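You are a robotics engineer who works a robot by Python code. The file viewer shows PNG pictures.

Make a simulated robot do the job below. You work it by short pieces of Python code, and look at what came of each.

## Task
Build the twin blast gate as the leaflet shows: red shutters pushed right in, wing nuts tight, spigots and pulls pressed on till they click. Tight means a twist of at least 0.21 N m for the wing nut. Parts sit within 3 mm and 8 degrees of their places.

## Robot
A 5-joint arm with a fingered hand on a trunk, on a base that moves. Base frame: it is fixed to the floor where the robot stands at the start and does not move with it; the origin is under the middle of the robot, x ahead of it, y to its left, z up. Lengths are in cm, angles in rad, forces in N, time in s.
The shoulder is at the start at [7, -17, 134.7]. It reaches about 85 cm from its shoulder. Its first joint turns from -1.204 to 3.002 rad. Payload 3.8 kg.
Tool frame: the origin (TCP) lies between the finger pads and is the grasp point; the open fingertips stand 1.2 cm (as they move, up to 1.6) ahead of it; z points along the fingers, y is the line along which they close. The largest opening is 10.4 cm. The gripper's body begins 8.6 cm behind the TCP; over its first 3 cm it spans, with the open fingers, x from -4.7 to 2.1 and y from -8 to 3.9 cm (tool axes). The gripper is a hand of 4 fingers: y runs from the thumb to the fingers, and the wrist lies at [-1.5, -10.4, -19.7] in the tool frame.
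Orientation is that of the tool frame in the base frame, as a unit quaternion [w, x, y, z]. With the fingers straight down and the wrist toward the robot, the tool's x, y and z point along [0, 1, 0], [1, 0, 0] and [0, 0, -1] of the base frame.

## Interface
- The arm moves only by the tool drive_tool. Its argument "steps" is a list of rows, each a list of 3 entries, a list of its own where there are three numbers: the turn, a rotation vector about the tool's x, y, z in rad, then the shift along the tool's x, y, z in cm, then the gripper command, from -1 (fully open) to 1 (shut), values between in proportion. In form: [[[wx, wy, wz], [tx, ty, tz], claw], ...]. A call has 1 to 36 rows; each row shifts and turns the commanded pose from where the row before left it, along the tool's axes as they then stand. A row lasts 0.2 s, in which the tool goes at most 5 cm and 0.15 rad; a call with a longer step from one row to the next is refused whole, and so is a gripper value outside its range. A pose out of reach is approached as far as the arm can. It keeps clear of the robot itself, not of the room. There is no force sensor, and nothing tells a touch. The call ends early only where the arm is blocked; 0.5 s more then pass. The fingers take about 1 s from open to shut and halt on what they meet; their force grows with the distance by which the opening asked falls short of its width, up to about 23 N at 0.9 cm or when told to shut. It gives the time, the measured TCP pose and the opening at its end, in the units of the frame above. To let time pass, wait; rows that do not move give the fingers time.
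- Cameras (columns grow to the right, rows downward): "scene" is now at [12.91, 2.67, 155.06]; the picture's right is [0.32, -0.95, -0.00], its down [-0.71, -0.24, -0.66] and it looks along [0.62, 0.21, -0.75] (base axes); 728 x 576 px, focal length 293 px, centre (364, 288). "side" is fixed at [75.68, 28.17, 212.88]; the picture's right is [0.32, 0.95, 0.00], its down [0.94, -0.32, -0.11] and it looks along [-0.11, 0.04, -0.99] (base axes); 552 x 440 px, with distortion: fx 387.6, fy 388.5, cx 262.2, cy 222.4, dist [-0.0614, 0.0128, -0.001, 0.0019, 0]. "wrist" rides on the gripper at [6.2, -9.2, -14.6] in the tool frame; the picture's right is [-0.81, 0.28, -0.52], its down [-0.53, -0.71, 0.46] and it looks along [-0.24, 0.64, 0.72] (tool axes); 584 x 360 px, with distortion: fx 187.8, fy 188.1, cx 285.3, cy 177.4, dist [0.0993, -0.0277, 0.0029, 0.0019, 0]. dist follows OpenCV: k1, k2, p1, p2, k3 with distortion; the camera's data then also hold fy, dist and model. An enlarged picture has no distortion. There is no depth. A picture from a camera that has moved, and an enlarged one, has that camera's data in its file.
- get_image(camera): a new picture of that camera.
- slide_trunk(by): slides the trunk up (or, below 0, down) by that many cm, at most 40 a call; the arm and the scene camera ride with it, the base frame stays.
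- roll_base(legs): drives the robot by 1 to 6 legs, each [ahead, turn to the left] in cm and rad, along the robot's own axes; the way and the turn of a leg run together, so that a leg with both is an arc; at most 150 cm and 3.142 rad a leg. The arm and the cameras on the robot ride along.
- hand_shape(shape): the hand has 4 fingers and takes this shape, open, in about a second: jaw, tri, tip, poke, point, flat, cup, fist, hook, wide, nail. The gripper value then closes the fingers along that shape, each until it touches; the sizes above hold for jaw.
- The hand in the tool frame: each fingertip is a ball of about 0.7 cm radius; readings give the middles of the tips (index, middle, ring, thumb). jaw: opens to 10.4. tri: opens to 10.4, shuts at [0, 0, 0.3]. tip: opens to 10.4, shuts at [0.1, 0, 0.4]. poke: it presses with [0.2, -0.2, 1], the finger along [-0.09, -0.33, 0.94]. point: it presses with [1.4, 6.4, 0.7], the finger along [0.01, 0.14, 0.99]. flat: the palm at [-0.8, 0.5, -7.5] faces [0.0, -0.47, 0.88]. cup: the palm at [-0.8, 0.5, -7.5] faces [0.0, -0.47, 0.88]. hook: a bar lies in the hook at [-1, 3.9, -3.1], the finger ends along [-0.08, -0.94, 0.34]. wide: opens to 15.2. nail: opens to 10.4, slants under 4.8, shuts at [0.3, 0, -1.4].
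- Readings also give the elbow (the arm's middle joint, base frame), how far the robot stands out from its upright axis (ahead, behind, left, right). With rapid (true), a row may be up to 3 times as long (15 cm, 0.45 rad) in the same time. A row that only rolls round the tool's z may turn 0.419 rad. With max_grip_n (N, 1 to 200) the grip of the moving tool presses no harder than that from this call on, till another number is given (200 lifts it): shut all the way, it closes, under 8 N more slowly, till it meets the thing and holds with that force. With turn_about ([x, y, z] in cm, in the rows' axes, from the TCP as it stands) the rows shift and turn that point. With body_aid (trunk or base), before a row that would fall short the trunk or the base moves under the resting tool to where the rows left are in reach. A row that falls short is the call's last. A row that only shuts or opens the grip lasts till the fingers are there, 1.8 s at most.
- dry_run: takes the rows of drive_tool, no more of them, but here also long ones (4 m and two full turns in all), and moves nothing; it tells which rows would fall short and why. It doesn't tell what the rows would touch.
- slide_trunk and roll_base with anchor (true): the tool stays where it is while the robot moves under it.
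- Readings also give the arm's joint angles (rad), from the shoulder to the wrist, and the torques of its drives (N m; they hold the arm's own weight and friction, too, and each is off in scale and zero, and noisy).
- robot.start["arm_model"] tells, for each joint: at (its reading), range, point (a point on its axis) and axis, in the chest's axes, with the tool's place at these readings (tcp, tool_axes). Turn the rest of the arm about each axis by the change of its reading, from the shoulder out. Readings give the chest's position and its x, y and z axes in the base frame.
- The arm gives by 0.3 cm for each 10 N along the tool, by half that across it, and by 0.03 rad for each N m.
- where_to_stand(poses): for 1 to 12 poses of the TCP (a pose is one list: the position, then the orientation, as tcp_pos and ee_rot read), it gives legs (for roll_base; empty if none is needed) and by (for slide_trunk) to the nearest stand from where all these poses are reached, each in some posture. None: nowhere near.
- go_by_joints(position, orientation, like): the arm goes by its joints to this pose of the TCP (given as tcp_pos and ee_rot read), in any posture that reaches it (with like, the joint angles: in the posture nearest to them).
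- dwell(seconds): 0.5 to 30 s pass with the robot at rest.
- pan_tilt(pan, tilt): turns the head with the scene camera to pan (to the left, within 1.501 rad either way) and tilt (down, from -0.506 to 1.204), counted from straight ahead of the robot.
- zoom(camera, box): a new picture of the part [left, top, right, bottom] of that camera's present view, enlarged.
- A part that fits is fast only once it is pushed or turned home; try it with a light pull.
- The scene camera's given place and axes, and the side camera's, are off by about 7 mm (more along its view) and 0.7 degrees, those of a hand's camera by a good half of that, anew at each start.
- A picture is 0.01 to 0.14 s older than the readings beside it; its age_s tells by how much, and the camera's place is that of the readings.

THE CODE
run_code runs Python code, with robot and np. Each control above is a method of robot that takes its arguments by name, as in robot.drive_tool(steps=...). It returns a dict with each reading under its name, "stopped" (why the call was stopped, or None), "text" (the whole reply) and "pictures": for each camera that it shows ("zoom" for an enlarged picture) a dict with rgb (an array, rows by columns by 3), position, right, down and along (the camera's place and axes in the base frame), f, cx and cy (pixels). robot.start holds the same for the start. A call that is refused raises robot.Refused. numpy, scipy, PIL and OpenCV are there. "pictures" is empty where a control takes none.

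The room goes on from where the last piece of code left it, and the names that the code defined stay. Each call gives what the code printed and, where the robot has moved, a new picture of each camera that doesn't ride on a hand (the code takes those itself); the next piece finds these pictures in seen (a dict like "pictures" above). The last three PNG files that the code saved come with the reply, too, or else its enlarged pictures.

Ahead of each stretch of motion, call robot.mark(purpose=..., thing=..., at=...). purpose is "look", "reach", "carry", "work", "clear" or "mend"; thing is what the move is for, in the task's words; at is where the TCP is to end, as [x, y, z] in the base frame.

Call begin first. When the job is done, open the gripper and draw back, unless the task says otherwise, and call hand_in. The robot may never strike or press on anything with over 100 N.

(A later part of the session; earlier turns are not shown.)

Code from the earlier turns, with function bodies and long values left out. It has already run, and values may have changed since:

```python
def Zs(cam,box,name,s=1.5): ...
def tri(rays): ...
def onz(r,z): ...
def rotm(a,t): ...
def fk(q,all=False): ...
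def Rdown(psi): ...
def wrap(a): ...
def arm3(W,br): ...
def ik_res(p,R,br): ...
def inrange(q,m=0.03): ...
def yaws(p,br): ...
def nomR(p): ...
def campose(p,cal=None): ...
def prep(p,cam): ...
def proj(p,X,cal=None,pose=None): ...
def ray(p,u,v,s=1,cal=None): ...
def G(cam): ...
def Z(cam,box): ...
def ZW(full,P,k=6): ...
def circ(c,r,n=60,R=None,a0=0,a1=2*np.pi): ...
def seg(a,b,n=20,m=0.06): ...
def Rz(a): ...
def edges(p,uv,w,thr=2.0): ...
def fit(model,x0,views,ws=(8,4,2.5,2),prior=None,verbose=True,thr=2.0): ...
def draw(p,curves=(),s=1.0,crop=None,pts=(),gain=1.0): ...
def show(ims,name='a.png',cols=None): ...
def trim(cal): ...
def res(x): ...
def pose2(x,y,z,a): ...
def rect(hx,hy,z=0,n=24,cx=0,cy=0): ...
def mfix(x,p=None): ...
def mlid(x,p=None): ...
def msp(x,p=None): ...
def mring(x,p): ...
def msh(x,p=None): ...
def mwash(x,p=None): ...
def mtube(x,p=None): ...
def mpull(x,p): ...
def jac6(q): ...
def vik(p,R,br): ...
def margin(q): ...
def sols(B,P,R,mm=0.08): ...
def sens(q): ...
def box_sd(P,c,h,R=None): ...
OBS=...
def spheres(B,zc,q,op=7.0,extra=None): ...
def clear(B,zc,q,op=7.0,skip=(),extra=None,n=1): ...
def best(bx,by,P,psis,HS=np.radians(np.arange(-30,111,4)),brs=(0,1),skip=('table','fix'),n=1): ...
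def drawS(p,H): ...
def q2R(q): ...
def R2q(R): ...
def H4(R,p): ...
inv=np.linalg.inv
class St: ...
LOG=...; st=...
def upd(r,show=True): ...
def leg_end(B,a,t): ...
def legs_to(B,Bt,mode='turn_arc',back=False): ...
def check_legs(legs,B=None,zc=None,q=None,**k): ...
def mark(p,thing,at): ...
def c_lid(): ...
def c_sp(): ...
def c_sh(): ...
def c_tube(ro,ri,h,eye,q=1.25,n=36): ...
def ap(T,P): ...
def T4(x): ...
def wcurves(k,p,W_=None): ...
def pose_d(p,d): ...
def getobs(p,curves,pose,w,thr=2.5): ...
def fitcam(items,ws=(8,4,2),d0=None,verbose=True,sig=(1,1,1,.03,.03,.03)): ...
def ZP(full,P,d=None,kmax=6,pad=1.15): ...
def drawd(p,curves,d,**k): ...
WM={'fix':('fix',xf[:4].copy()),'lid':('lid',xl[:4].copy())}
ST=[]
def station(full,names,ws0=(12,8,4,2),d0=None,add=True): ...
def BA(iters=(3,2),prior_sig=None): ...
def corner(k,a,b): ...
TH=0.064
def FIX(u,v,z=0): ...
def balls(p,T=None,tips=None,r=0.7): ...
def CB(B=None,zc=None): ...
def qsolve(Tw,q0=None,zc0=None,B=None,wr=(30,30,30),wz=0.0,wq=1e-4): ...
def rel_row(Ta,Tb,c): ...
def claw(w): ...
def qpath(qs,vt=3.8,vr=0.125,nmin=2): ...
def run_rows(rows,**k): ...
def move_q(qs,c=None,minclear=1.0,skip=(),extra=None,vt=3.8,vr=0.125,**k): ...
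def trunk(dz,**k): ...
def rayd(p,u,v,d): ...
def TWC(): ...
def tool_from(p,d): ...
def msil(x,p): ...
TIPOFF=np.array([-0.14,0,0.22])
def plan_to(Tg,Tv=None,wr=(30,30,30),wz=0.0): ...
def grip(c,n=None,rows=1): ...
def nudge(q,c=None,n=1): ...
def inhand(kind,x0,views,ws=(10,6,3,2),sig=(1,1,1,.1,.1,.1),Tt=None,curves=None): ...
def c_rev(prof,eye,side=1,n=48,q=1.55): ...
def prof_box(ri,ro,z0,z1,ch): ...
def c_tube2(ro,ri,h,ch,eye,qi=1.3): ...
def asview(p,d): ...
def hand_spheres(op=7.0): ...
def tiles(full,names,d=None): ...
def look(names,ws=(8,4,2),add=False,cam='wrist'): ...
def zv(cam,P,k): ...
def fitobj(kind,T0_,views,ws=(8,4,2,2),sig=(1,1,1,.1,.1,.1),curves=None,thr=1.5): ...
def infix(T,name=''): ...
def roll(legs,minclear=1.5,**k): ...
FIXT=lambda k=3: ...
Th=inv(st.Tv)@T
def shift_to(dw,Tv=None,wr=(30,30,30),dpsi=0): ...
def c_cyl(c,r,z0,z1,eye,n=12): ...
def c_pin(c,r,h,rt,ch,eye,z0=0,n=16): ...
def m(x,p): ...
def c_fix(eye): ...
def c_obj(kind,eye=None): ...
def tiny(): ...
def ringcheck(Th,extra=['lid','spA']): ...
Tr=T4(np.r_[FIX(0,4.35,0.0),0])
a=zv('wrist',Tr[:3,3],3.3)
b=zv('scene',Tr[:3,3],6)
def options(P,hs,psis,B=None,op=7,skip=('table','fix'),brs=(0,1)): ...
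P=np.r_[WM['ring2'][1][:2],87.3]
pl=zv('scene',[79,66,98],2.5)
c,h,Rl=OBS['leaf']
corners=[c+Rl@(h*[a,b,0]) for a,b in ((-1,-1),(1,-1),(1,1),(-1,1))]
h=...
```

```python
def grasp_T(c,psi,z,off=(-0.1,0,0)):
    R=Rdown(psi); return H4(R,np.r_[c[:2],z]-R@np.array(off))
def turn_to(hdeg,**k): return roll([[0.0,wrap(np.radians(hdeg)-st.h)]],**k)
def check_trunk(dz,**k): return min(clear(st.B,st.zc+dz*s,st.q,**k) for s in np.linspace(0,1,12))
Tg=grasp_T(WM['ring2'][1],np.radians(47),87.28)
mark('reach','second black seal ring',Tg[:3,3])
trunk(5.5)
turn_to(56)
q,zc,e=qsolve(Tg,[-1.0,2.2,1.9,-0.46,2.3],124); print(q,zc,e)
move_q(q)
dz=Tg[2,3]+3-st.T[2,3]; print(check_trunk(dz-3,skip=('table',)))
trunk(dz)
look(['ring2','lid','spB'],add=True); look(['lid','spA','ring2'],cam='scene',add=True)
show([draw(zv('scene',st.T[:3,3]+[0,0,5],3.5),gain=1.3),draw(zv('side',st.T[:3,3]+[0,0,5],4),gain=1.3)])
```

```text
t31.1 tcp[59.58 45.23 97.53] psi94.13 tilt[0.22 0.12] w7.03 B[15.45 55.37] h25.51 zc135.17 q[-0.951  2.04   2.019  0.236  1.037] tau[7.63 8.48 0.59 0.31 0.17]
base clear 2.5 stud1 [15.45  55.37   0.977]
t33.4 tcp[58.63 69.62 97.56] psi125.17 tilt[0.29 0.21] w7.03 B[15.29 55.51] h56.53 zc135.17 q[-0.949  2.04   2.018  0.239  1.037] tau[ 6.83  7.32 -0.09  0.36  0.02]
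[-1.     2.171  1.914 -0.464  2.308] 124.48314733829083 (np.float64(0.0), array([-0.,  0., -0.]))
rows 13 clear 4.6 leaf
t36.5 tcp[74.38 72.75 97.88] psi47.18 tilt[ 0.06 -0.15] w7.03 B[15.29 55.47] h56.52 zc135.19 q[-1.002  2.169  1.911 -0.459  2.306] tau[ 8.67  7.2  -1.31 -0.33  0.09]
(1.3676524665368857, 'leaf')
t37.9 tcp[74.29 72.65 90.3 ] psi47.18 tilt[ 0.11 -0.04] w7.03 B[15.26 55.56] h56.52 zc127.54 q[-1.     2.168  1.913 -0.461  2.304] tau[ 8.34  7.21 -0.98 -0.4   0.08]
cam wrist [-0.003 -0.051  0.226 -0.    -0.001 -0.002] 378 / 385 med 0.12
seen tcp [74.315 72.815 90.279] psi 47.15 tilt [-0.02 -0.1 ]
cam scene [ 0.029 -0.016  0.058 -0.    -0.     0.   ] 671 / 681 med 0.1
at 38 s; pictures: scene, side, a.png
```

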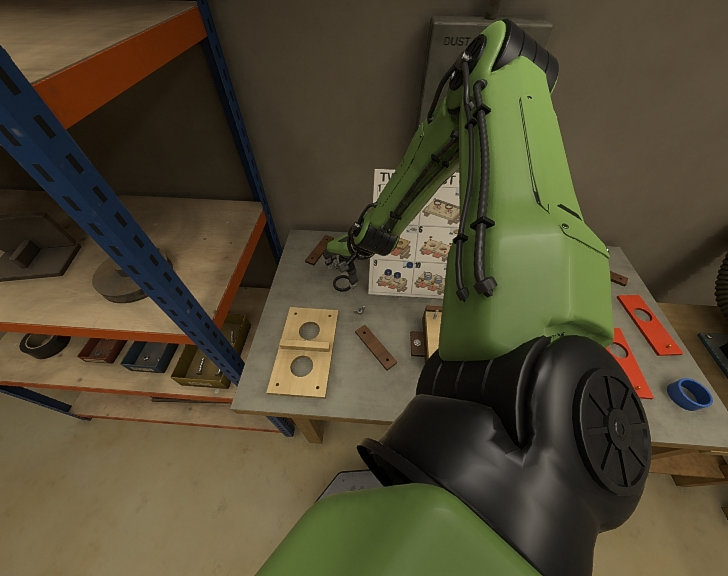

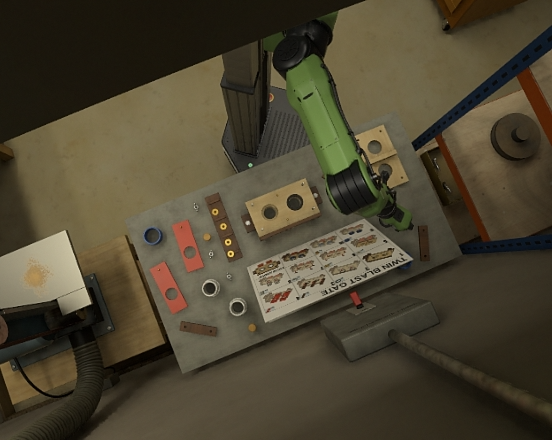

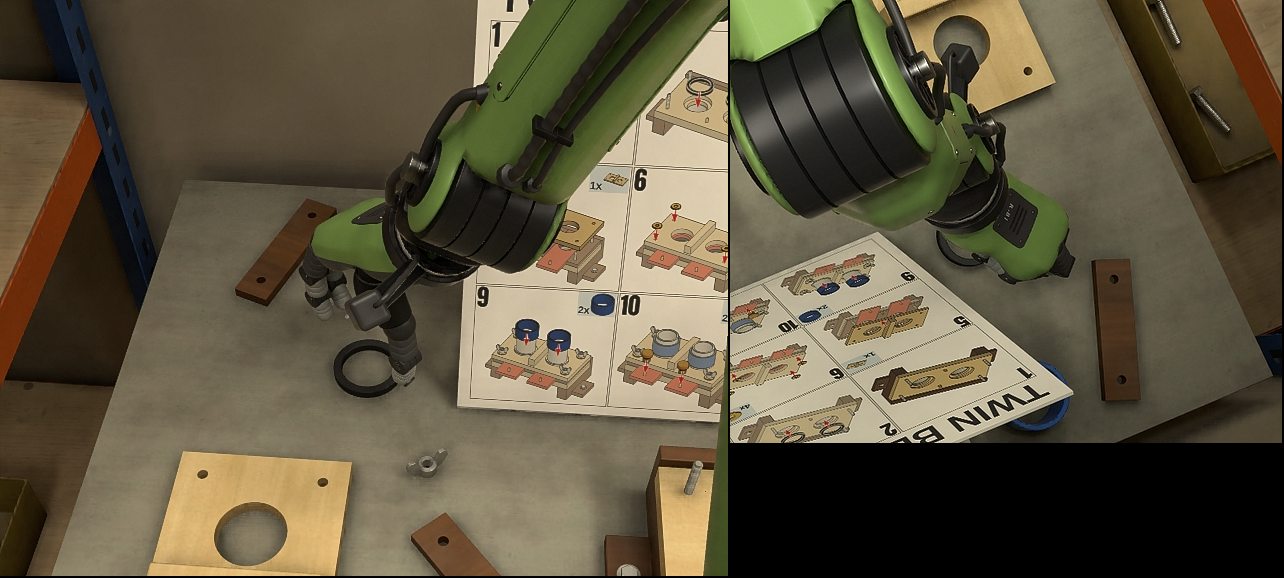

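```python
trunk(87.28-st.Tv[2,3]); grip(1,6)
P=FIX(0,-4.35,1.35); mark('carry','second black seal ring',P)
Bt=np.r_[st.B[:2],np.radians(17)]
q,zc,e=qsolve(grasp_T(P,TH+np.pi/2,P[2],(-0.04,-0.22,0)),[-0.95,2.0,2.0,0.2,1.05],128,B=Bt); print(q,zc,e)
trunk(zc+5.2-st.zc); print(st.tips)
assert 4<st.w<5.3
move_q(q); turn_to(17,op=5,extra=[[0,0,-0.5,2.2]])
Th=H4(Rdown(0).T,[-0.04,-0.22,0.7])
def ringcheck(Th,extra=['lid','spA'],ws=(10,5,3,2,2)):
    look(FIXT()+extra); look([('fix',FIX(0,0),4)]+extra,cam='scene')
    Tr=st.Tv@Th; a=zv('wrist',Tr[:3,3],3.3); b=zv('scene',Tr[:3,3],6)
    T,C=fitobj('ring',Tr,[a,b],sig=(1,1,1,.1,.1,.001),ws=ws); F=infix(T); print('in tool',(inv(st.Tv)@T)[:3,3])
    show([draw(a,C[0],gain=1.2,s=1.1),draw(b,C[1],gain=1.4,s=1.3,crop=(T[:3,3],150))]); return T,F
T,F=ringcheck(Th)
```

```text
t38.9 tcp[74.26 72.76 87.28] psi47.18 tilt[0. 0.] w7.03 B[15.18 55.47] h56.52 zc124.48 q[-0.998  2.168  1.913 -0.461  2.304] tau[ 8.45  6.74 -1.07 -0.23  0.03]
t40.4 tcp[74.25 72.73 87.25] psi47.18 tilt[ 0.06 -0.15] w4.55 B[15.2  55.44] h56.52 zc124.49 q[-1.     2.168  1.913 -0.459  2.304] tau[ 7.92  8.63 -1.42 -0.3   0.12]
tips [[0.96, 2.76, 0.39], [-0.91, 2.88, 0.42], [-2.52, -0.64, -5.83], [-0.05, -3.3, 0.24]]
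[-0.962  2.101  1.861  0.456  0.962] 129.07244946814615 (np.float64(0.0), array([-0., -0., -0.]))
t42.1 tcp[74.29 72.76 96.88] psi47.18 tilt[ 0.06 -0.15] w1.13 B[15.36 55.4 ] h56.52 zc134.3 q[-1.002  2.168  1.913 -0.461  2.304] tau[ 8.47  8.55 -1.03 -0.37  0.09]
[[ 0.82  1.08  0.39]
 [-0.83  1.15  0.41]
 [-2.52 -0.8  -5.61]
 [ 0.06 -1.54  0.31]]
Traceback (most recent call last):
  File "code43", line 7, in <module>
    assert 4<st.w<5.3
           ^^^^^^^^^^
AssertionError
at 42 s; pictures: scene, side
```

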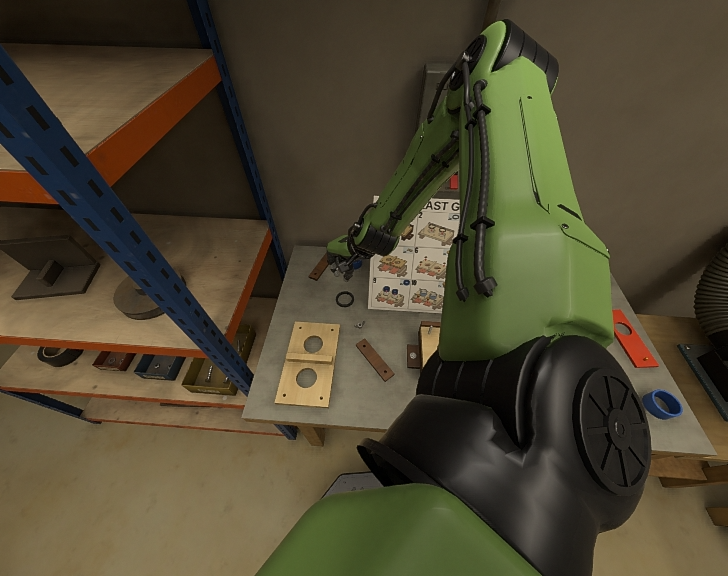

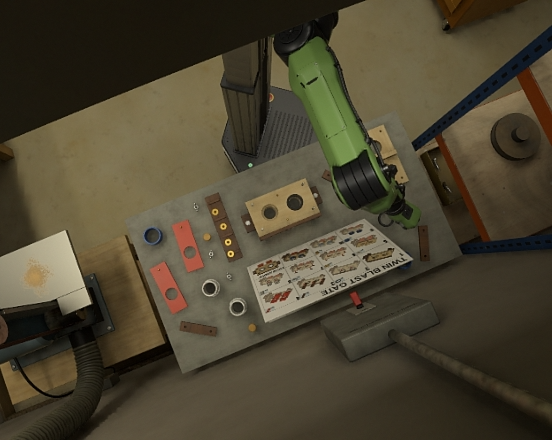

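```python
look(['lid','spB']); look(['lid','spA'],cam='scene')
Tr=T4(WM['ring2'][1]); vs=[zv('wrist',Tr[:3,3],4),zv('scene',Tr[:3,3],6)]
T,C=fitobj('ring',Tr,vs,sig=(1,1,.02,.002,.002,.001),ws=(14,8,4,2,2)); print(T[:3,3],Tr[:3,3])
show([draw(v,c,gain=1.3,s=1.5,crop=(T[:3,3],130)) for v,c in zip(vs,C)])
for it,d in ST:
    it[:]=[a for a in it]
WM['ring2b']=('ring',np.r_[T[:3,3],0])
```

```text
cam wrist [-0.05   0.023  0.029 -0.    -0.001  0.001] 227 / 239 med 0.12
seen tcp [74.279 72.749 97.025] psi 47.11 tilt [ 0.04 -0.04]
cam scene [-0.003 -0.013  0.002  0.    -0.     0.   ] 508 / 510 med 0.09
[-0.295 -0.269  0.019 -0.     0.002  0.   ] wrist:192/192 med0.06 scene:192/192 med0.07
[74.082 72.561 86.684] [74.376 72.83  86.664]
at 42 s; pictures: a.png
```

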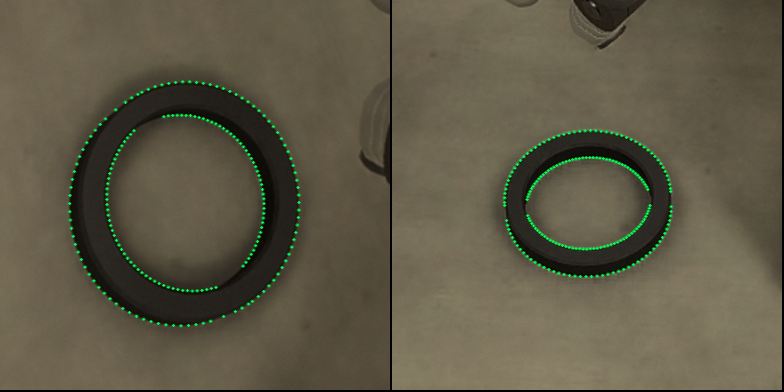

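```python
upd(robot.get_image(camera='wrist')) if False else None
tw=ap(st.Tv,st.tips+TIPOFF); c=(tw[0]+tw[3])/2
a=zv('wrist',c,6); b=zv('scene',c,6)
show([draw(a,balls(a,st.Tv,st.tips+TIPOFF),gain=1.7,s=1.3),draw(b,balls(b,st.Tv,st.tips+TIPOFF),gain=1.7,s=3,crop=(c+[0,0,1],100))])
print(st.tips, LOG[-1]['fingertips'])
```

```text
[[ 0.82  1.08  0.39]
 [-0.83  1.15  0.41]
 [-2.52 -0.8  -5.61]
 [ 0.06 -1.54  0.31]] [[0.82, 1.08, 0.39], [-0.83, 1.15, 0.41], [-2.52, -0.8, -5.61], [0.06, -1.54, 0.31]]
at 42 s; pictures: a.png
```

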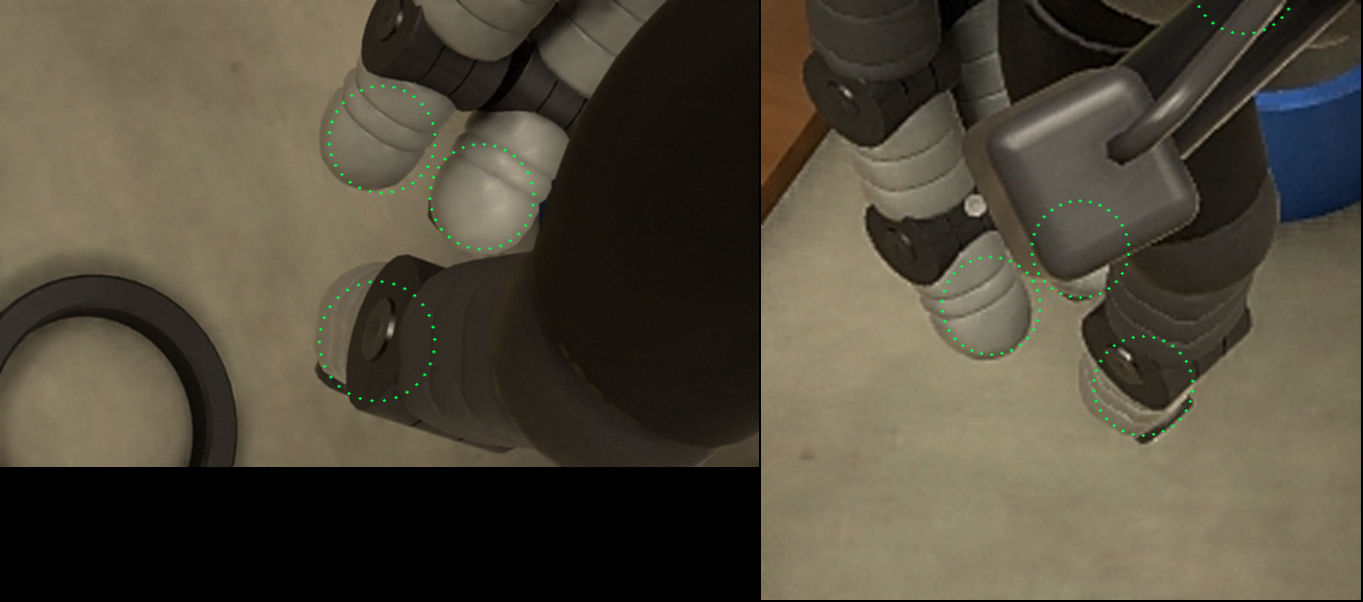

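```python
Tg=grasp_T(WM['ring2b'][1],np.radians(47),87.30,(-0.03,-0.1,0)); Tg[:3,:3]=Tg[:3,:3]@rotm([1,0,0],-np.radians(1.0))
print('thumb, finger height',ap(Tg,[[0,-3.3,0.25],[0,3,0.4]])[:,2])
mark('mend','second black seal ring',Tg[:3,3])
q,dz=plan_to(Tg,st.Tv); nudge(q,claw(6.9),2)
upd(robot.dwell(seconds=0.5)) if st.w<6.3 else None
print(st.w)
```

```text
thumb, finger height [86.992 86.952]
dq [ 0.019 -0.025  0.023 -0.026 -0.025] trunk -10.11 err (np.float64(0.0), array([-0.,  0., -0.]))
t43.2 tcp[74.03 72.57 97.31] psi47.08 tilt[0.08 0.83] w6.97 B[15.34 55.43] h56.52 zc134.3 q[-0.983  2.143  1.936 -0.483  2.278] tau[ 8.61  8.52 -1.11 -0.27  0.11]
6.97
at 43 s; pictures: scene, side
```

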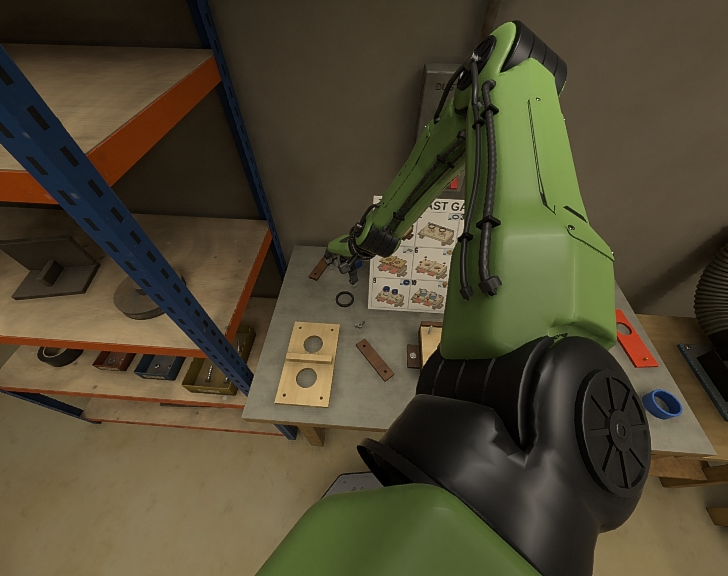

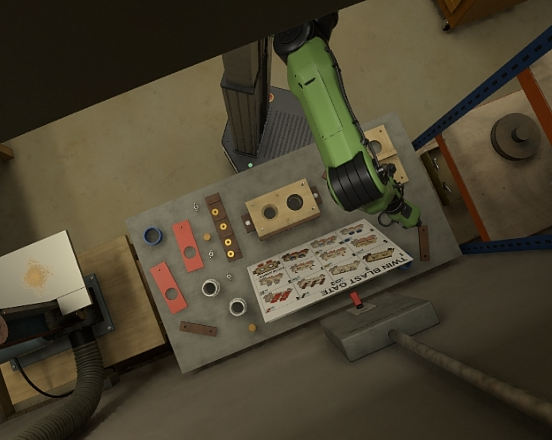

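```python
look(['lid','spB','ring2b'])
trunk(87.31-st.Tv[2,3]); look(['lid','ring2b'])
grip(1,4,rows=3)
tiny()
```

```text
cam wrist [-0.086 -0.05  -0.051  0.    -0.001 -0.   ] 422 / 448 med 0.11
seen tcp [74.087 72.619 97.393] psi 47.05 tilt [0.03 0.86]
t44.9 tcp[74.12 72.65 87.32] psi47.08 tilt[-0.13  0.91] w7.18 B[15.19 55.52] h56.52 zc124.36 q[-0.981  2.142  1.934 -0.482  2.276] tau[ 8.17  7.28 -1.12 -0.3   0.05]
cam wrist [-0.096 -0.05   0.026  0.001  0.001  0.   ] 283 / 288 med 0.08
seen tcp [74.128 72.667 87.418] psi 47.07 tilt [-0.06  0.93]
t47.0 tcp[74.13 72.63 87.31] psi47.04 tilt[0.08 0.83] w4.24 B[15.2 55.5] h56.52 zc124.35 q[-0.983  2.142  1.932 -0.482  2.276] tau[ 8.06  8.61 -0.65 -0.25  0.02]
tips [[0.89, 2.74, 0.42], [-0.94, 2.6, 0.45], [-2.5, -0.75, -6.06], [-0.06, -3.33, 0.32]]
at 47 s; pictures: scene, side, t.png
```

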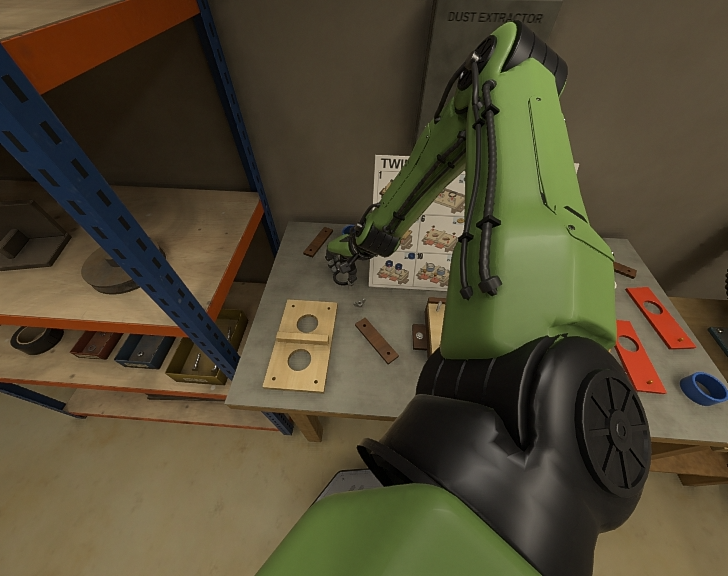

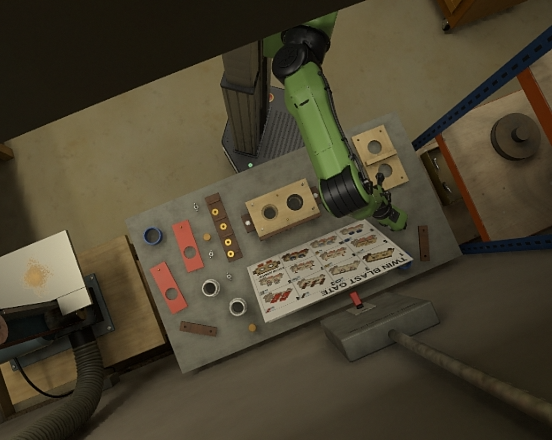

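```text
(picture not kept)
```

```python
look(['lid']+['spB']); look(['lid','spA'],cam='scene')
Tr=T4(WM['ring2b'][1]); vs=[zv('wrist',Tr[:3,3],4),zv('scene',Tr[:3,3],6)]
T,C=fitobj('ring',Tr,vs,sig=(1,1,1,.1,.1,.001),ws=(10,8,4,2,2)); print(T[:3,3],(inv(st.Tv)@T)[:3,3])
show([draw(vs[0],gain=1.6,s=1.4),draw(vs[1],gain=1.6,s=3,crop=(T[:3,3],100))])
```

```text
cam wrist [-0.106 -0.061  0.031  0.     0.002  0.   ] 198 / 204 med 0.1
seen tcp [74.138 72.65  87.407] psi 47.02 tilt [-0.05  0.9 ]
cam scene [-0.001 -0.01  -0.023 -0.    -0.     0.   ] 506 / 506 med 0.12
[-0.136 -0.07  -0.016  0.003  0.001  0.   ] wrist:142/192 med0.09 scene:113/192 med0.12
[73.946 72.491 86.668] [ 0.033 -0.259  0.736]
at 47 s; pictures: a.png
```

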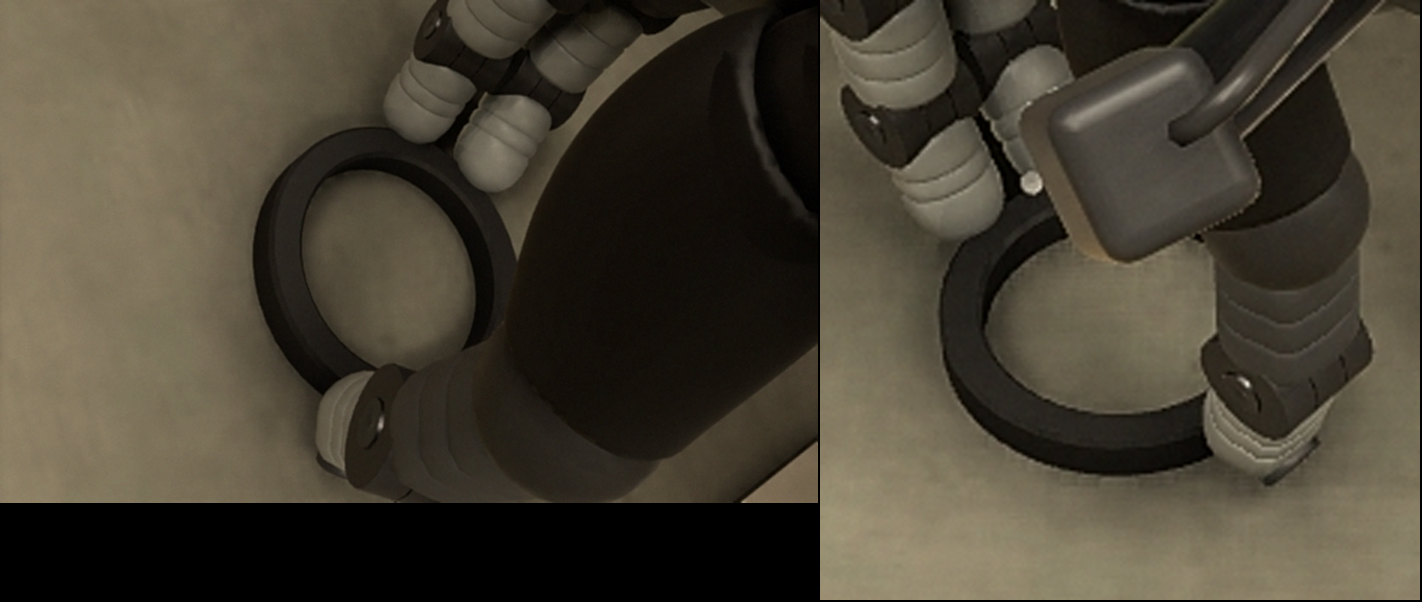

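```python
grip(claw(6.0)); z0=look(['lid','spB'])[2,3]; look(['lid','spA'],cam='scene'); s0=campose(st.sc)[0][2]
trunk(-0.4); print(st.tips); z1=look(['lid','spB'])[2,3]; look(['lid','spA'],cam='scene'); s1=campose(st.sc)[0][2]
print('hand sank',z0-z1,'trunk sank',s0-s1)
vs=[zv('wrist',Tr[:3,3],4),zv('scene',Tr[:3,3],6)]
show([draw(vs[0],gain=1.6,s=1.2),draw(vs[1],gain=1.6,s=2.4,crop=(T[:3,3],100))])
```

```text
t48.2 tcp[74.14 72.61 87.27] psi47.04 tilt[0.08 0.83] w6.28 B[15.23 55.5 ] h56.52 zc124.35 q[-0.983  2.142  1.934 -0.482  2.276] tau[ 8.59  7.74 -1.08 -0.38  0.05]
tips [[0.89, 3.71, 0.45], [-0.94, 3.81, 0.34], [-2.39, -0.67, -5.6], [0.03, -3.92, 0.28]]
cam wrist [-0.103 -0.063  0.028  0.001  0.001  0.001] 195 / 199 med 0.1
seen tcp [74.136 72.633 87.363] psi 47.04 tilt [-0.01  0.87]
cam scene [-0.007  0.003 -0.017  0.    -0.     0.   ] 506 / 507 med 0.1
t49.0 tcp[74.16 73.08 87.09] psi46.93 tilt[-0.09  0.4 ] w6.22 B[14.98 55.39] h56.51 zc123.93 q[-0.997  2.178  1.911 -0.463  2.314] tau[ 0.3   3.83  1.61  0.94 -0.01]
[[ 0.83  3.69  0.37]
 [-0.82  3.72  0.31]
 [-2.39 -0.67 -5.6 ]
 [-0.35 -4.29  0.25]]
cam wrist [-0.062  0.015 -0.012  0.003  0.002  0.001] 188 / 192 med 0.1
seen tcp [74.222 73.054 87.189] psi 46.97 tilt [-0.18  0.65]
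cam scene [-0.064 -0.024  0.011 -0.     0.    -0.   ] 506 / 506 med 0.11
hand sank 0.17410634836855365 trunk sank 0.3738335324196669
at 49 s; pictures: scene, side, a.png
```

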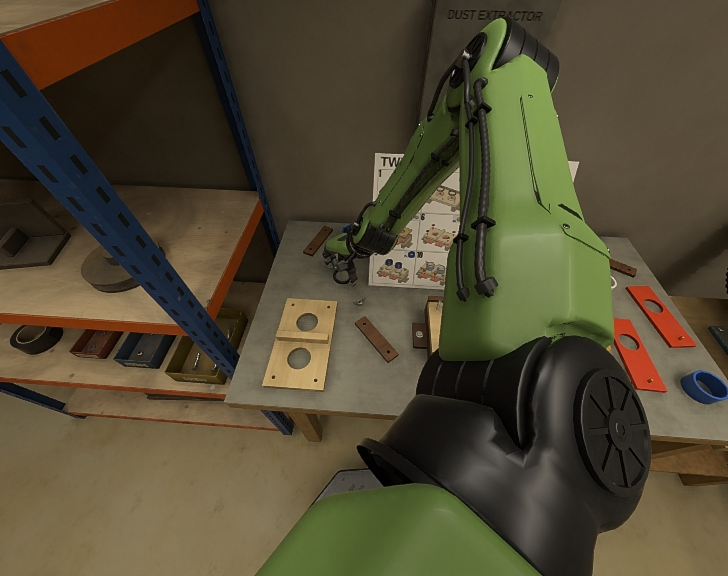

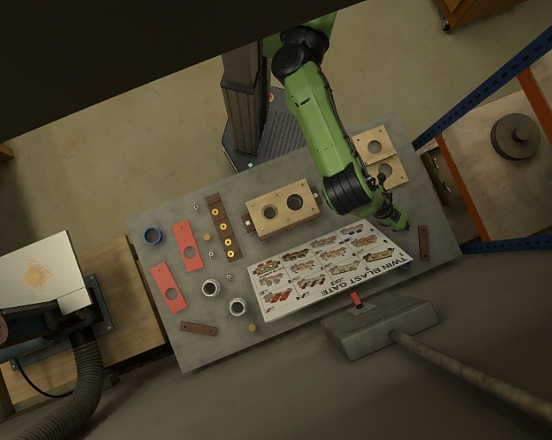

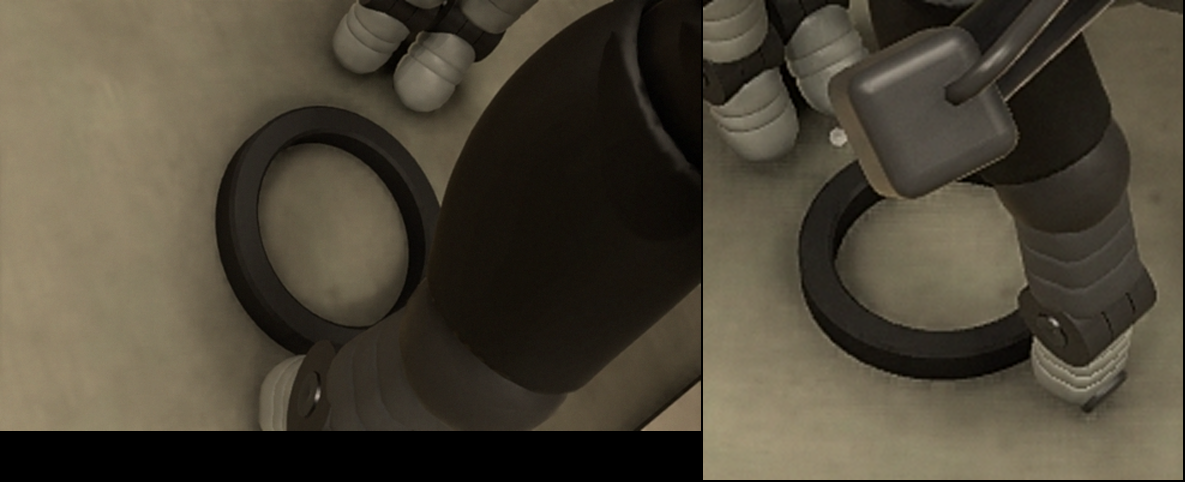

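```python
trunk(0.8); look(['lid','spB'])
WM['ring2b'][1][:2]=T[:2,3]
Tg=grasp_T(T[:3,3],np.radians(47),87.27,(0.0,-0.15,0)); Tg[:3,:3]=Tg[:3,:3]@rotm([1,0,0],np.radians(1.5))
q,dz=plan_to(Tg,st.Tv); nudge(q); look(['lid','spB']); t0=st.tau.copy(); print(st.tips)
trunk(87.27-st.Tv[2,3]); look(['lid','spB']); print(st.tips, st.tau-t0); tiny()
```

```text
t49.9 tcp[74.17 72.51 87.78] psi47.04 tilt[0.08 0.83] w6.07 B[15.19 55.46] h56.54 zc124.63 q[-0.981  2.14   1.932 -0.482  2.276] tau[ 8.81  7.08 -0.98 -0.47  0.05]
cam wrist [-0.103 -0.048 -0.112  0.001  0.    -0.   ] 198 / 211 med 0.09
seen tcp [74.112 72.626 87.744] psi 47.05 tilt [0.04 0.96]
dq [-0.047  0.052 -0.038  0.039  0.057] trunk 0.63 err (np.float64(0.0), array([ 0., -0.,  0.]))
t50.7 tcp[74.18 72.6  87.1 ] psi46.67 tilt[-0.17 -0.43] w6.05 B[15.16 55.32] h56.51 zc124.75 q[-1.014  2.182  1.908 -0.463  2.321] tau[ 4.62  5.26 -0.07  0.5   0.  ]
cam wrist [-0.114 -0.044 -0.082  0.002 -0.003  0.   ] 191 / 196 med 0.1
seen tcp [74.164 72.739 87.214] psi 46.77 tilt [-0.03 -0.39]
[[ 0.82  3.68  0.48]
 [-0.91  3.72  0.33]
 [-2.39 -0.67 -5.6 ]
 [-0.03 -3.8   0.25]]
t51.2 tcp[74.18 72.6  87.09] psi46.67 tilt[-0.23 -0.28] w6.08 B[15.14 55.34] h56.52 zc124.74 q[-1.014  2.182  1.909 -0.469  2.321] tau[5.03 6.61 0.44 0.39 0.  ]
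cam wrist [-0.144  0.057 -0.026 -0.001  0.     0.001] 192 / 195 med 0.11
seen tcp [74.175 72.71  87.199] psi 46.62 tilt [-0.35 -0.13]
[[ 0.8   3.7   0.4 ]
 [-0.87  3.64  0.41]
 [-2.39 -0.67 -5.6 ]
 [-0.04 -3.84  0.3 ]] [ 0.41  1.35  0.51 -0.11  0.  ]
at 51 s; pictures: scene, side, t.png
```

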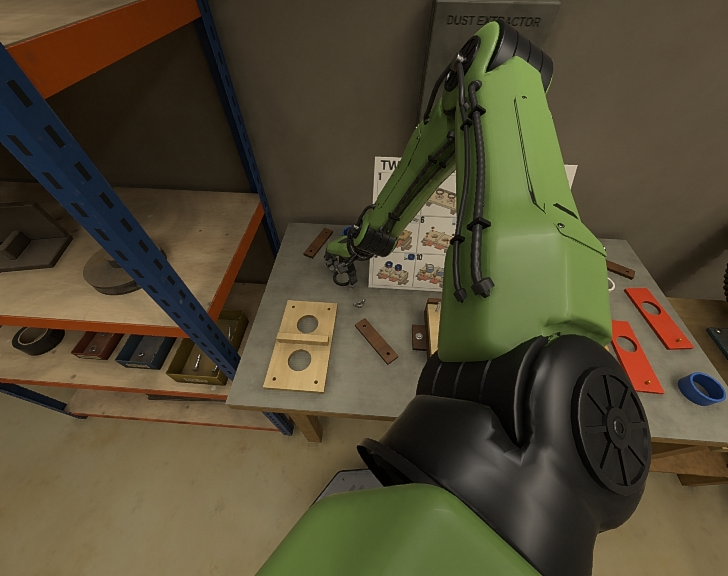

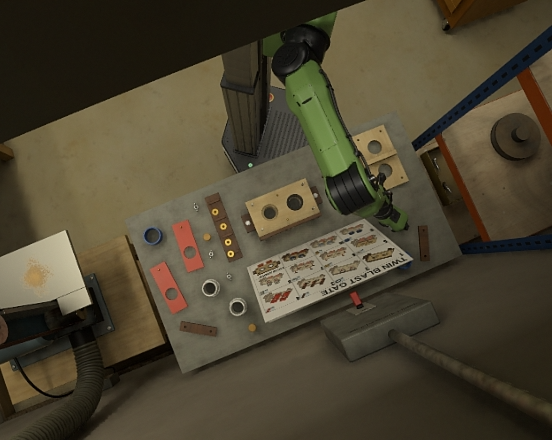

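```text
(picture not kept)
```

```python
trunk(0.25); grip(1,6,rows=4); look(['lid','spB'])
trunk(1.2); print(st.tips); look(['lid','spB']); look(['lid','spA'],cam='scene')
Tr=st.Tv@H4(Rdown(0).T,[0,-0.25,0.65]); vs=[zv('wrist',Tr[:3,3],4),zv('scene',Tr[:3,3],6)]
T,C=fitobj('ring',Tr,vs,sig=(1,1,1,.1,.1,.001),ws=(10,8,4,2,2)); Th=inv(st.Tv)@T; print(T[:3,3],Th[:3,3],np.degrees(Th[:2,2]))
show([draw(vs[0],C[0],gain=1.6,s=1.2),draw(vs[1],C[1],gain=1.6,s=2.4,crop=(T[:3,3],100))])
```

```text
t52.0 tcp[74.13 72.61 87.12] psi46.82 tilt[-0.36 -0.6 ] w6.1 B[15.21 55.39] h56.53 zc125.0 q[-1.021  2.189  1.908 -0.468  2.328] tau[6.51 7.25 0.17 0.22 0.1 ]
t53.8 tcp[74.21 72.77 87.25] psi46.72 tilt[-0.1  -0.57] w4.94 B[15.26 55.44] h56.52 zc125.0 q[-1.018  2.187  1.904 -0.459  2.328] tau[ 5.79  5.4   0.39  0.37 -0.08]
tips [[0.92, 3.26, 0.42], [-0.87, 3.1, 0.34], [-2.39, -0.67, -5.6], [0.03, -3.33, 0.25]]
cam wrist [-0.138 -0.018  0.048  0.    -0.002  0.   ] 194 / 195 med 0.09
seen tcp [74.244 72.811 87.285] psi 46.66 tilt [-0.16 -0.55]
t55.0 tcp[74.07 72.49 87.99] psi46.82 tilt[-0.19 -1.4 ] w3.84 B[15.36 55.37] h56.52 zc126.12 q[-1.03   2.196  1.901 -0.456  2.335] tau[ 8.64  7.98 -1.01 -0.33  0.11]
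[[ 0.84  2.4   0.31]
 [-0.95  2.66  0.35]
 [-2.53 -0.74 -6.05]
 [ 0.07 -2.3   0.28]]
cam wrist [-0.017  0.036  0.03   0.003  0.     0.   ] 200 / 211 med 0.11
seen tcp [74.135 72.663 88.07 ] psi 46.83 tilt [-0.18 -1.19]
cam scene [-0.037 -0.025 -0.035 -0.     0.    -0.001] 506 / 508 med 0.1
[ 0.019  0.052 -0.59  -0.042 -0.086  0.   ] wrist:110/192 med0.56 scene:120/192 med0.47
[73.924 72.509 86.835] [ 0.052 -0.231  1.24 ] [ 2.418 -4.933]
at 56 s; pictures: scene, side, a.png
```

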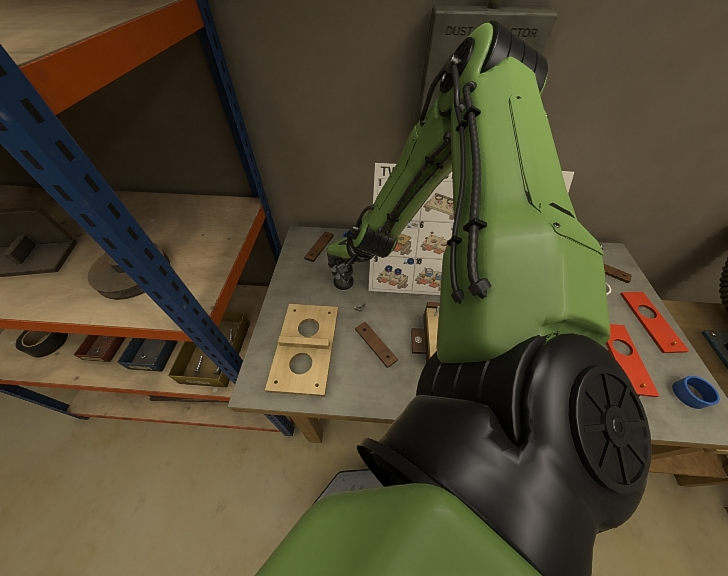

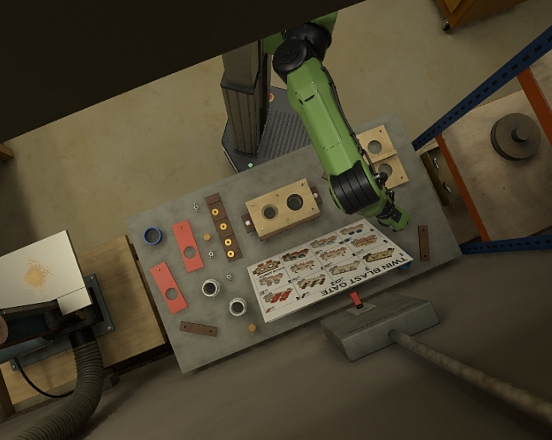

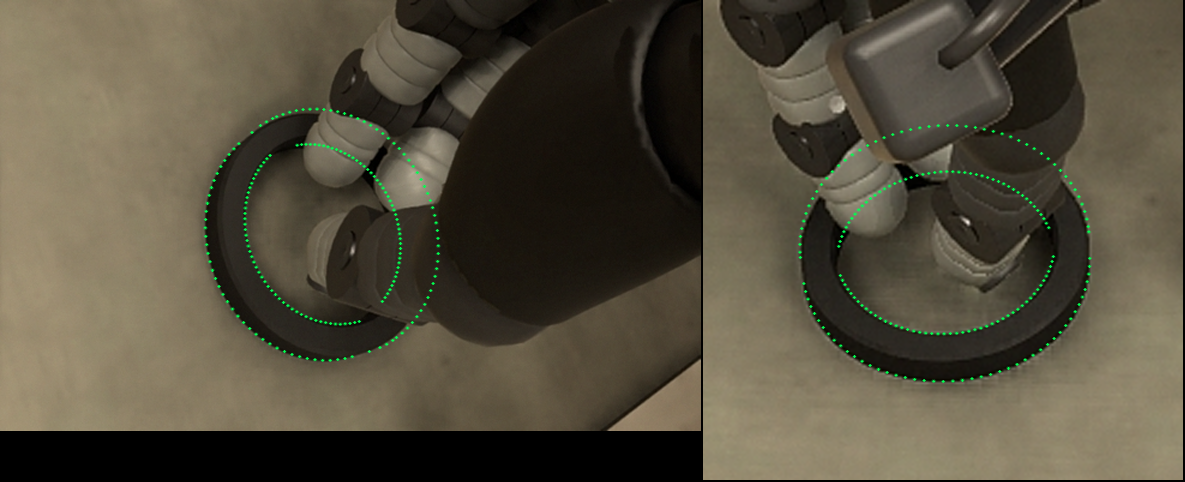

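```python
lib=r'''
def fine(Tg,Tv=None,c=None,wr=(30,30,30),mindz=0.06):
    q,dz=plan_to(Tg,st.Tv if Tv is None else Tv,wr)
    n=int(max(abs(q-st.q).max()/0.06,0))+1
    if dz>mindz: trunk(dz); nudge(q,c,n)
    else:
        nudge(q,c,n)
        if dz<-mindz: trunk(dz)
'''
open('lib13.py','w').write(lib); exec(lib)
Tr=T4(WM['ring2b'][1]); T,C=fitobj('ring',Tr,vs,sig=(1,1,.02,.002,.002,.001),ws=(10,8,4,2,2)); print(T[:3,3]); WM['ring2b'][1][:2]=T[:2,3]
Tg=grasp_T(T[:3,3],np.radians(47),87.36,(0.0,-0.2,0))
q,dz=plan_to(Tg,st.Tv); nudge(q,claw(6.6),2); print(st.w)
look(['lid','spB','ring2b']); assert st.w>6
trunk(87.36-st.Tv[2,3]); look(['lid','spB','ring2b']); tiny()
```

```text
[ 0.034  0.023 -0.005 -0.001 -0.031 -0.   ] wrist:117/192 med0.28 scene:135/192 med0.25
[73.981 72.514 86.679]
dq [ 0.027 -0.03   0.02  -0.016 -0.033] trunk -1.31 err (np.float64(0.0), array([-0.,  0., -0.]))
t57.2 tcp[74.04 72.62 88.64] psi46.82 tilt[-0.08 -0.21] w6.28 B[15.34 55.39] h56.52 zc126.12 q[-1.004  2.168  1.918 -0.468  2.306] tau[ 9.31  7.43 -1.5  -0.25  0.01]
6.28
cam wrist [-0.089 -0.207  0.102 -0.003 -0.001 -0.002] 369 / 376 med 0.17
seen tcp [74.096 72.767 88.804] psi 47.01 tilt [-0.12 -0.41]
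t58.1 tcp[73.99 72.57 87.26] psi46.82 tilt[-0.08 -0.21] w6.63 B[15.22 55.41] h56.52 zc124.78 q[-1.004  2.169  1.92  -0.469  2.309] tau[ 8.38  6.48 -1.07 -0.32  0.06]
cam wrist [-0.091 -0.162  0.053 -0.003 -0.001 -0.003] 353 / 359 med 0.17
seen tcp [74.055 72.759 87.393] psi 46.99 tilt [-0.11 -0.38]
at 58 s; pictures: scene, side, t.png
```

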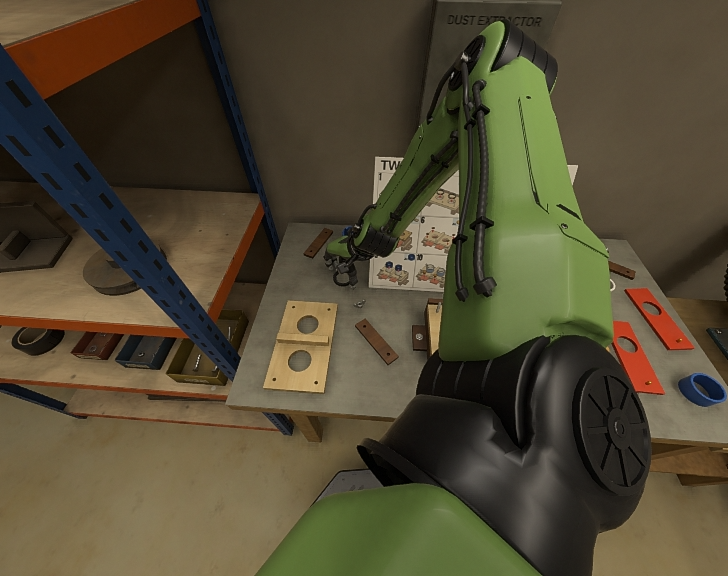

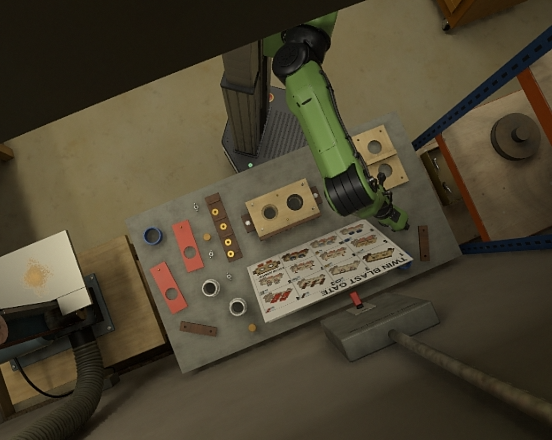

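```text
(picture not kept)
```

```python
look(['lid','spB'])
grip(1,6,rows=5)
assert 4.0<st.w<4.6
trunk(1.0); print(st.tips); look(['lid','spB']); look(['lid','spA'],cam='scene')
Tr=st.Tv@H4(Rdown(0).T,[0,-0.25,0.7]); vs=[zv('wrist',Tr[:3,3],4),zv('scene',Tr[:3,3],6)]
T,C=fitobj('ring',Tr,vs,sig=(1,1,1,.1,.1,.001),ws=(10,8,4,2,2)); Th=inv(st.Tv)@T; print(T[:3,3],Th[:3,3],np.degrees(Th[:2,2]))
show([draw(vs[0],C[0],gain=1.6,s=1.2),draw(vs[1],C[1],gain=1.6,s=2.4,crop=(T[:3,3],100))])
```

```text
cam wrist [-0.155 -0.069  0.078  0.001  0.     0.   ] 194 / 198 med 0.09
seen tcp [74.038 72.763 87.33 ] psi 46.91 tilt [ 0.02 -0.1 ]
t60.2 tcp[74.01 72.57 87.22] psi46.82 tilt[-0.08 -0.21] w4.39 B[15.21 55.39] h56.52 zc124.78 q[-1.007  2.173  1.916 -0.466  2.311] tau[ 8.24  7.34 -1.39 -0.32  0.06]
tips [[0.79, 2.9, 0.37], [-0.88, 2.83, 0.36], [-2.45, -0.59, -6.34], [0.01, -3.06, 0.28]]
t61.1 tcp[74.13 72.64 88.24] psi46.82 tilt[ 0.02 -0.26] w3.33 B[15.46 55.43] h56.52 zc125.72 q[-1.005  2.169  1.918 -0.468  2.309] tau[ 9.    6.73 -1.07 -0.38  0.07]
[[ 0.83  2.36  0.36]
 [-0.93  2.19  0.44]
 [-2.45 -0.59 -6.34]
 [ 0.05 -2.19  0.13]]
cam wrist [-0.076  0.058  0.013  0.002  0.001 -0.   ] 198 / 203 med 0.1
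seen tcp [74.109 72.735 88.25 ] psi 46.94 tilt [ 0.08 -0.13]
cam scene [-0.002 -0.011 -0.021 -0.    -0.     0.   ] 506 / 508 med 0.12
[ 0.205  0.156  0.029  0.055  0.021 -0.   ] wrist:43/192 med0.80 scene:59/192 med0.99
[73.963 72.808 87.579] [ 0.156 -0.045  0.671] [-3.146  1.178]
at 62 s; pictures: scene, side, a.png
```

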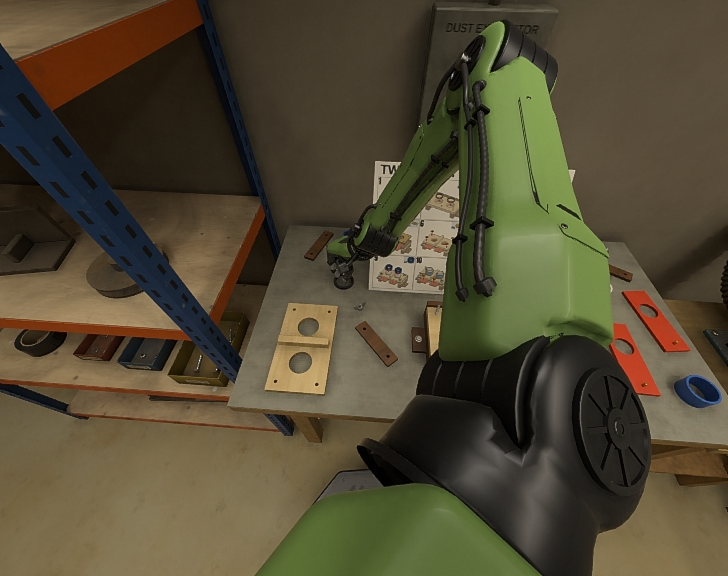

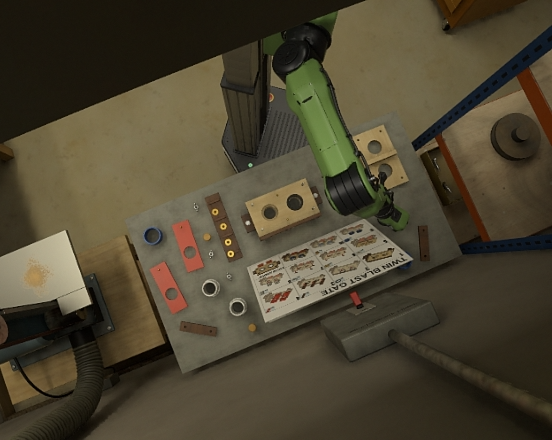

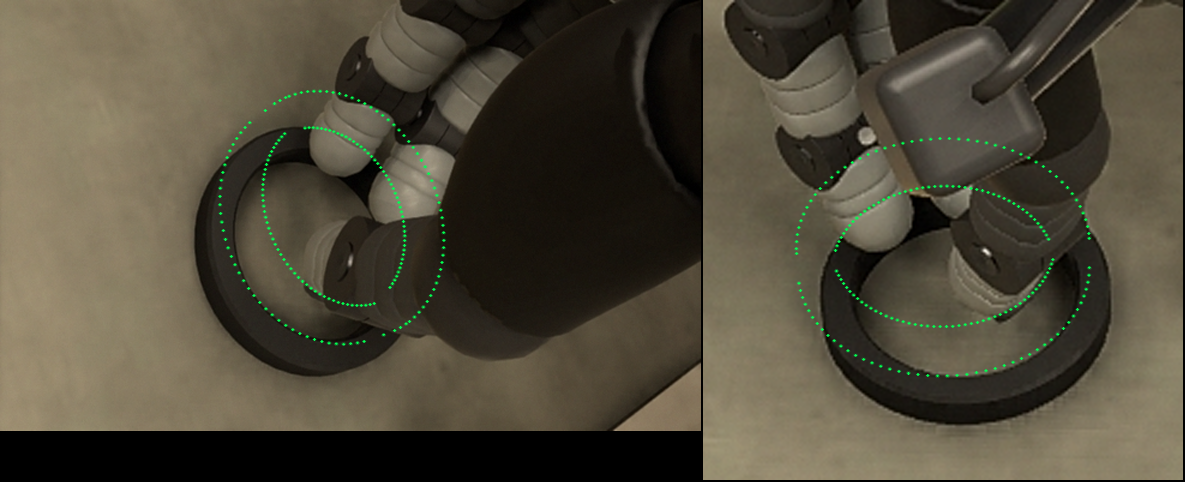

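```python
trunk(3.0)
upd(robot.hand_shape(shape='nail')); st.c=-1; st.wmax=st.w; print(st.tips)
look(['lid','spB']); look(['lid','spA'],cam='scene')
Tr=T4(WM['ring2b'][1]); vs=[zv('wrist',Tr[:3,3],4),zv('scene',Tr[:3,3],6)]
T,C=fitobj('ring',Tr,vs,sig=(1,1,.02,.002,.002,.001),ws=(14,8,4,2,2)); print(T[:3,3]); WM['ring2b'][1][:2]=T[:2,3]
Tg=grasp_T(T[:3,3],np.radians(47),89.5,(0.3,-2.3,0))
q,dz=plan_to(Tg,st.Tv); nudge(q,claw(2.0),5); print(st.tips)
look(['lid','spB','ring2b']); look(['lid','spA'],cam='scene')
c=ap(st.Tv,[0.3,0,-1]); a=zv('wrist',c,4); b=zv('scene',c,6)
show([draw(a,balls(a,st.Tv,st.tips+[0,0,0.22]),gain=1.7,s=1.3),draw(b,balls(b,st.Tv,st.tips+[0,0,0.22]),gain=1.7,s=2,crop=(c+[0,0,0],150))])
```

```text
t63.2 tcp[74.06 72.65 91.35] psi46.82 tilt[-0.08 -0.21] w0.02 B[15.22 55.52] h56.52 zc128.73 q[-1.005  2.169  1.918 -0.469  2.309] tau[ 8.42  8.4  -1.17 -0.31  0.1 ]
t64.1 tcp[74.04 72.67 91.39] psi46.82 tilt[-0.08 -0.21] w9.5 B[15.18 55.52] h56.52 zc128.73 q[-1.005  2.169  1.918 -0.469  2.309] tau[ 9.    7.94 -1.28 -0.4   0.01]
[[ 0.06  5.52  0.42]
 [-0.95 -0.64 -4.51]
 [-2.55 -0.65 -5.58]
 [-0.01 -5.68  0.35]]
cam wrist [-0.047 -0.026  0.009  0.001 -0.     0.002] 209 / 215 med 0.11
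seen tcp [74.058 72.721 91.311] psi 46.89 tilt [ 0.04 -0.12]
cam scene [-0.002 -0.005 -0.016  0.    -0.     0.   ] 507 / 509 med 0.09
[-0.303 -0.102  0.003  0.001  0.004 -0.   ] wrist:187/192 med0.14 scene:178/192 med0.18
[73.677 72.412 86.687]
dq [-0.004  0.044 -0.055  0.052  0.043] trunk -2.43 err (np.float64(0.0), array([ 0., -0.,  0.]))
t65.8 tcp[75.54 73.84 91.84] psi46.82 tilt[ 0.06 -0.15] w2.9 B[15.18 55.54] h56.52 zc128.73 q[-1.011  2.217  1.861 -0.415  2.356] tau[ 8.95  7.64 -1.21 -0.45  0.08]
[[ 0.35  1.9  -1.39]
 [-0.91 -0.4  -4.76]
 [-2.55 -0.65 -5.58]
 [ 0.2  -2.42 -1.51]]
cam wrist [-0.153 -0.171 -0.062  0.001 -0.    -0.   ] 391 / 406 med 0.12
seen tcp [75.481 73.935 91.951] psi 46.87 tilt [ 0.1  -0.16]
cam scene [-0.006 -0.002 -0.017  0.    -0.     0.   ] 506 / 509 med 0.1
at 66 s; pictures: scene, side, a.png
```

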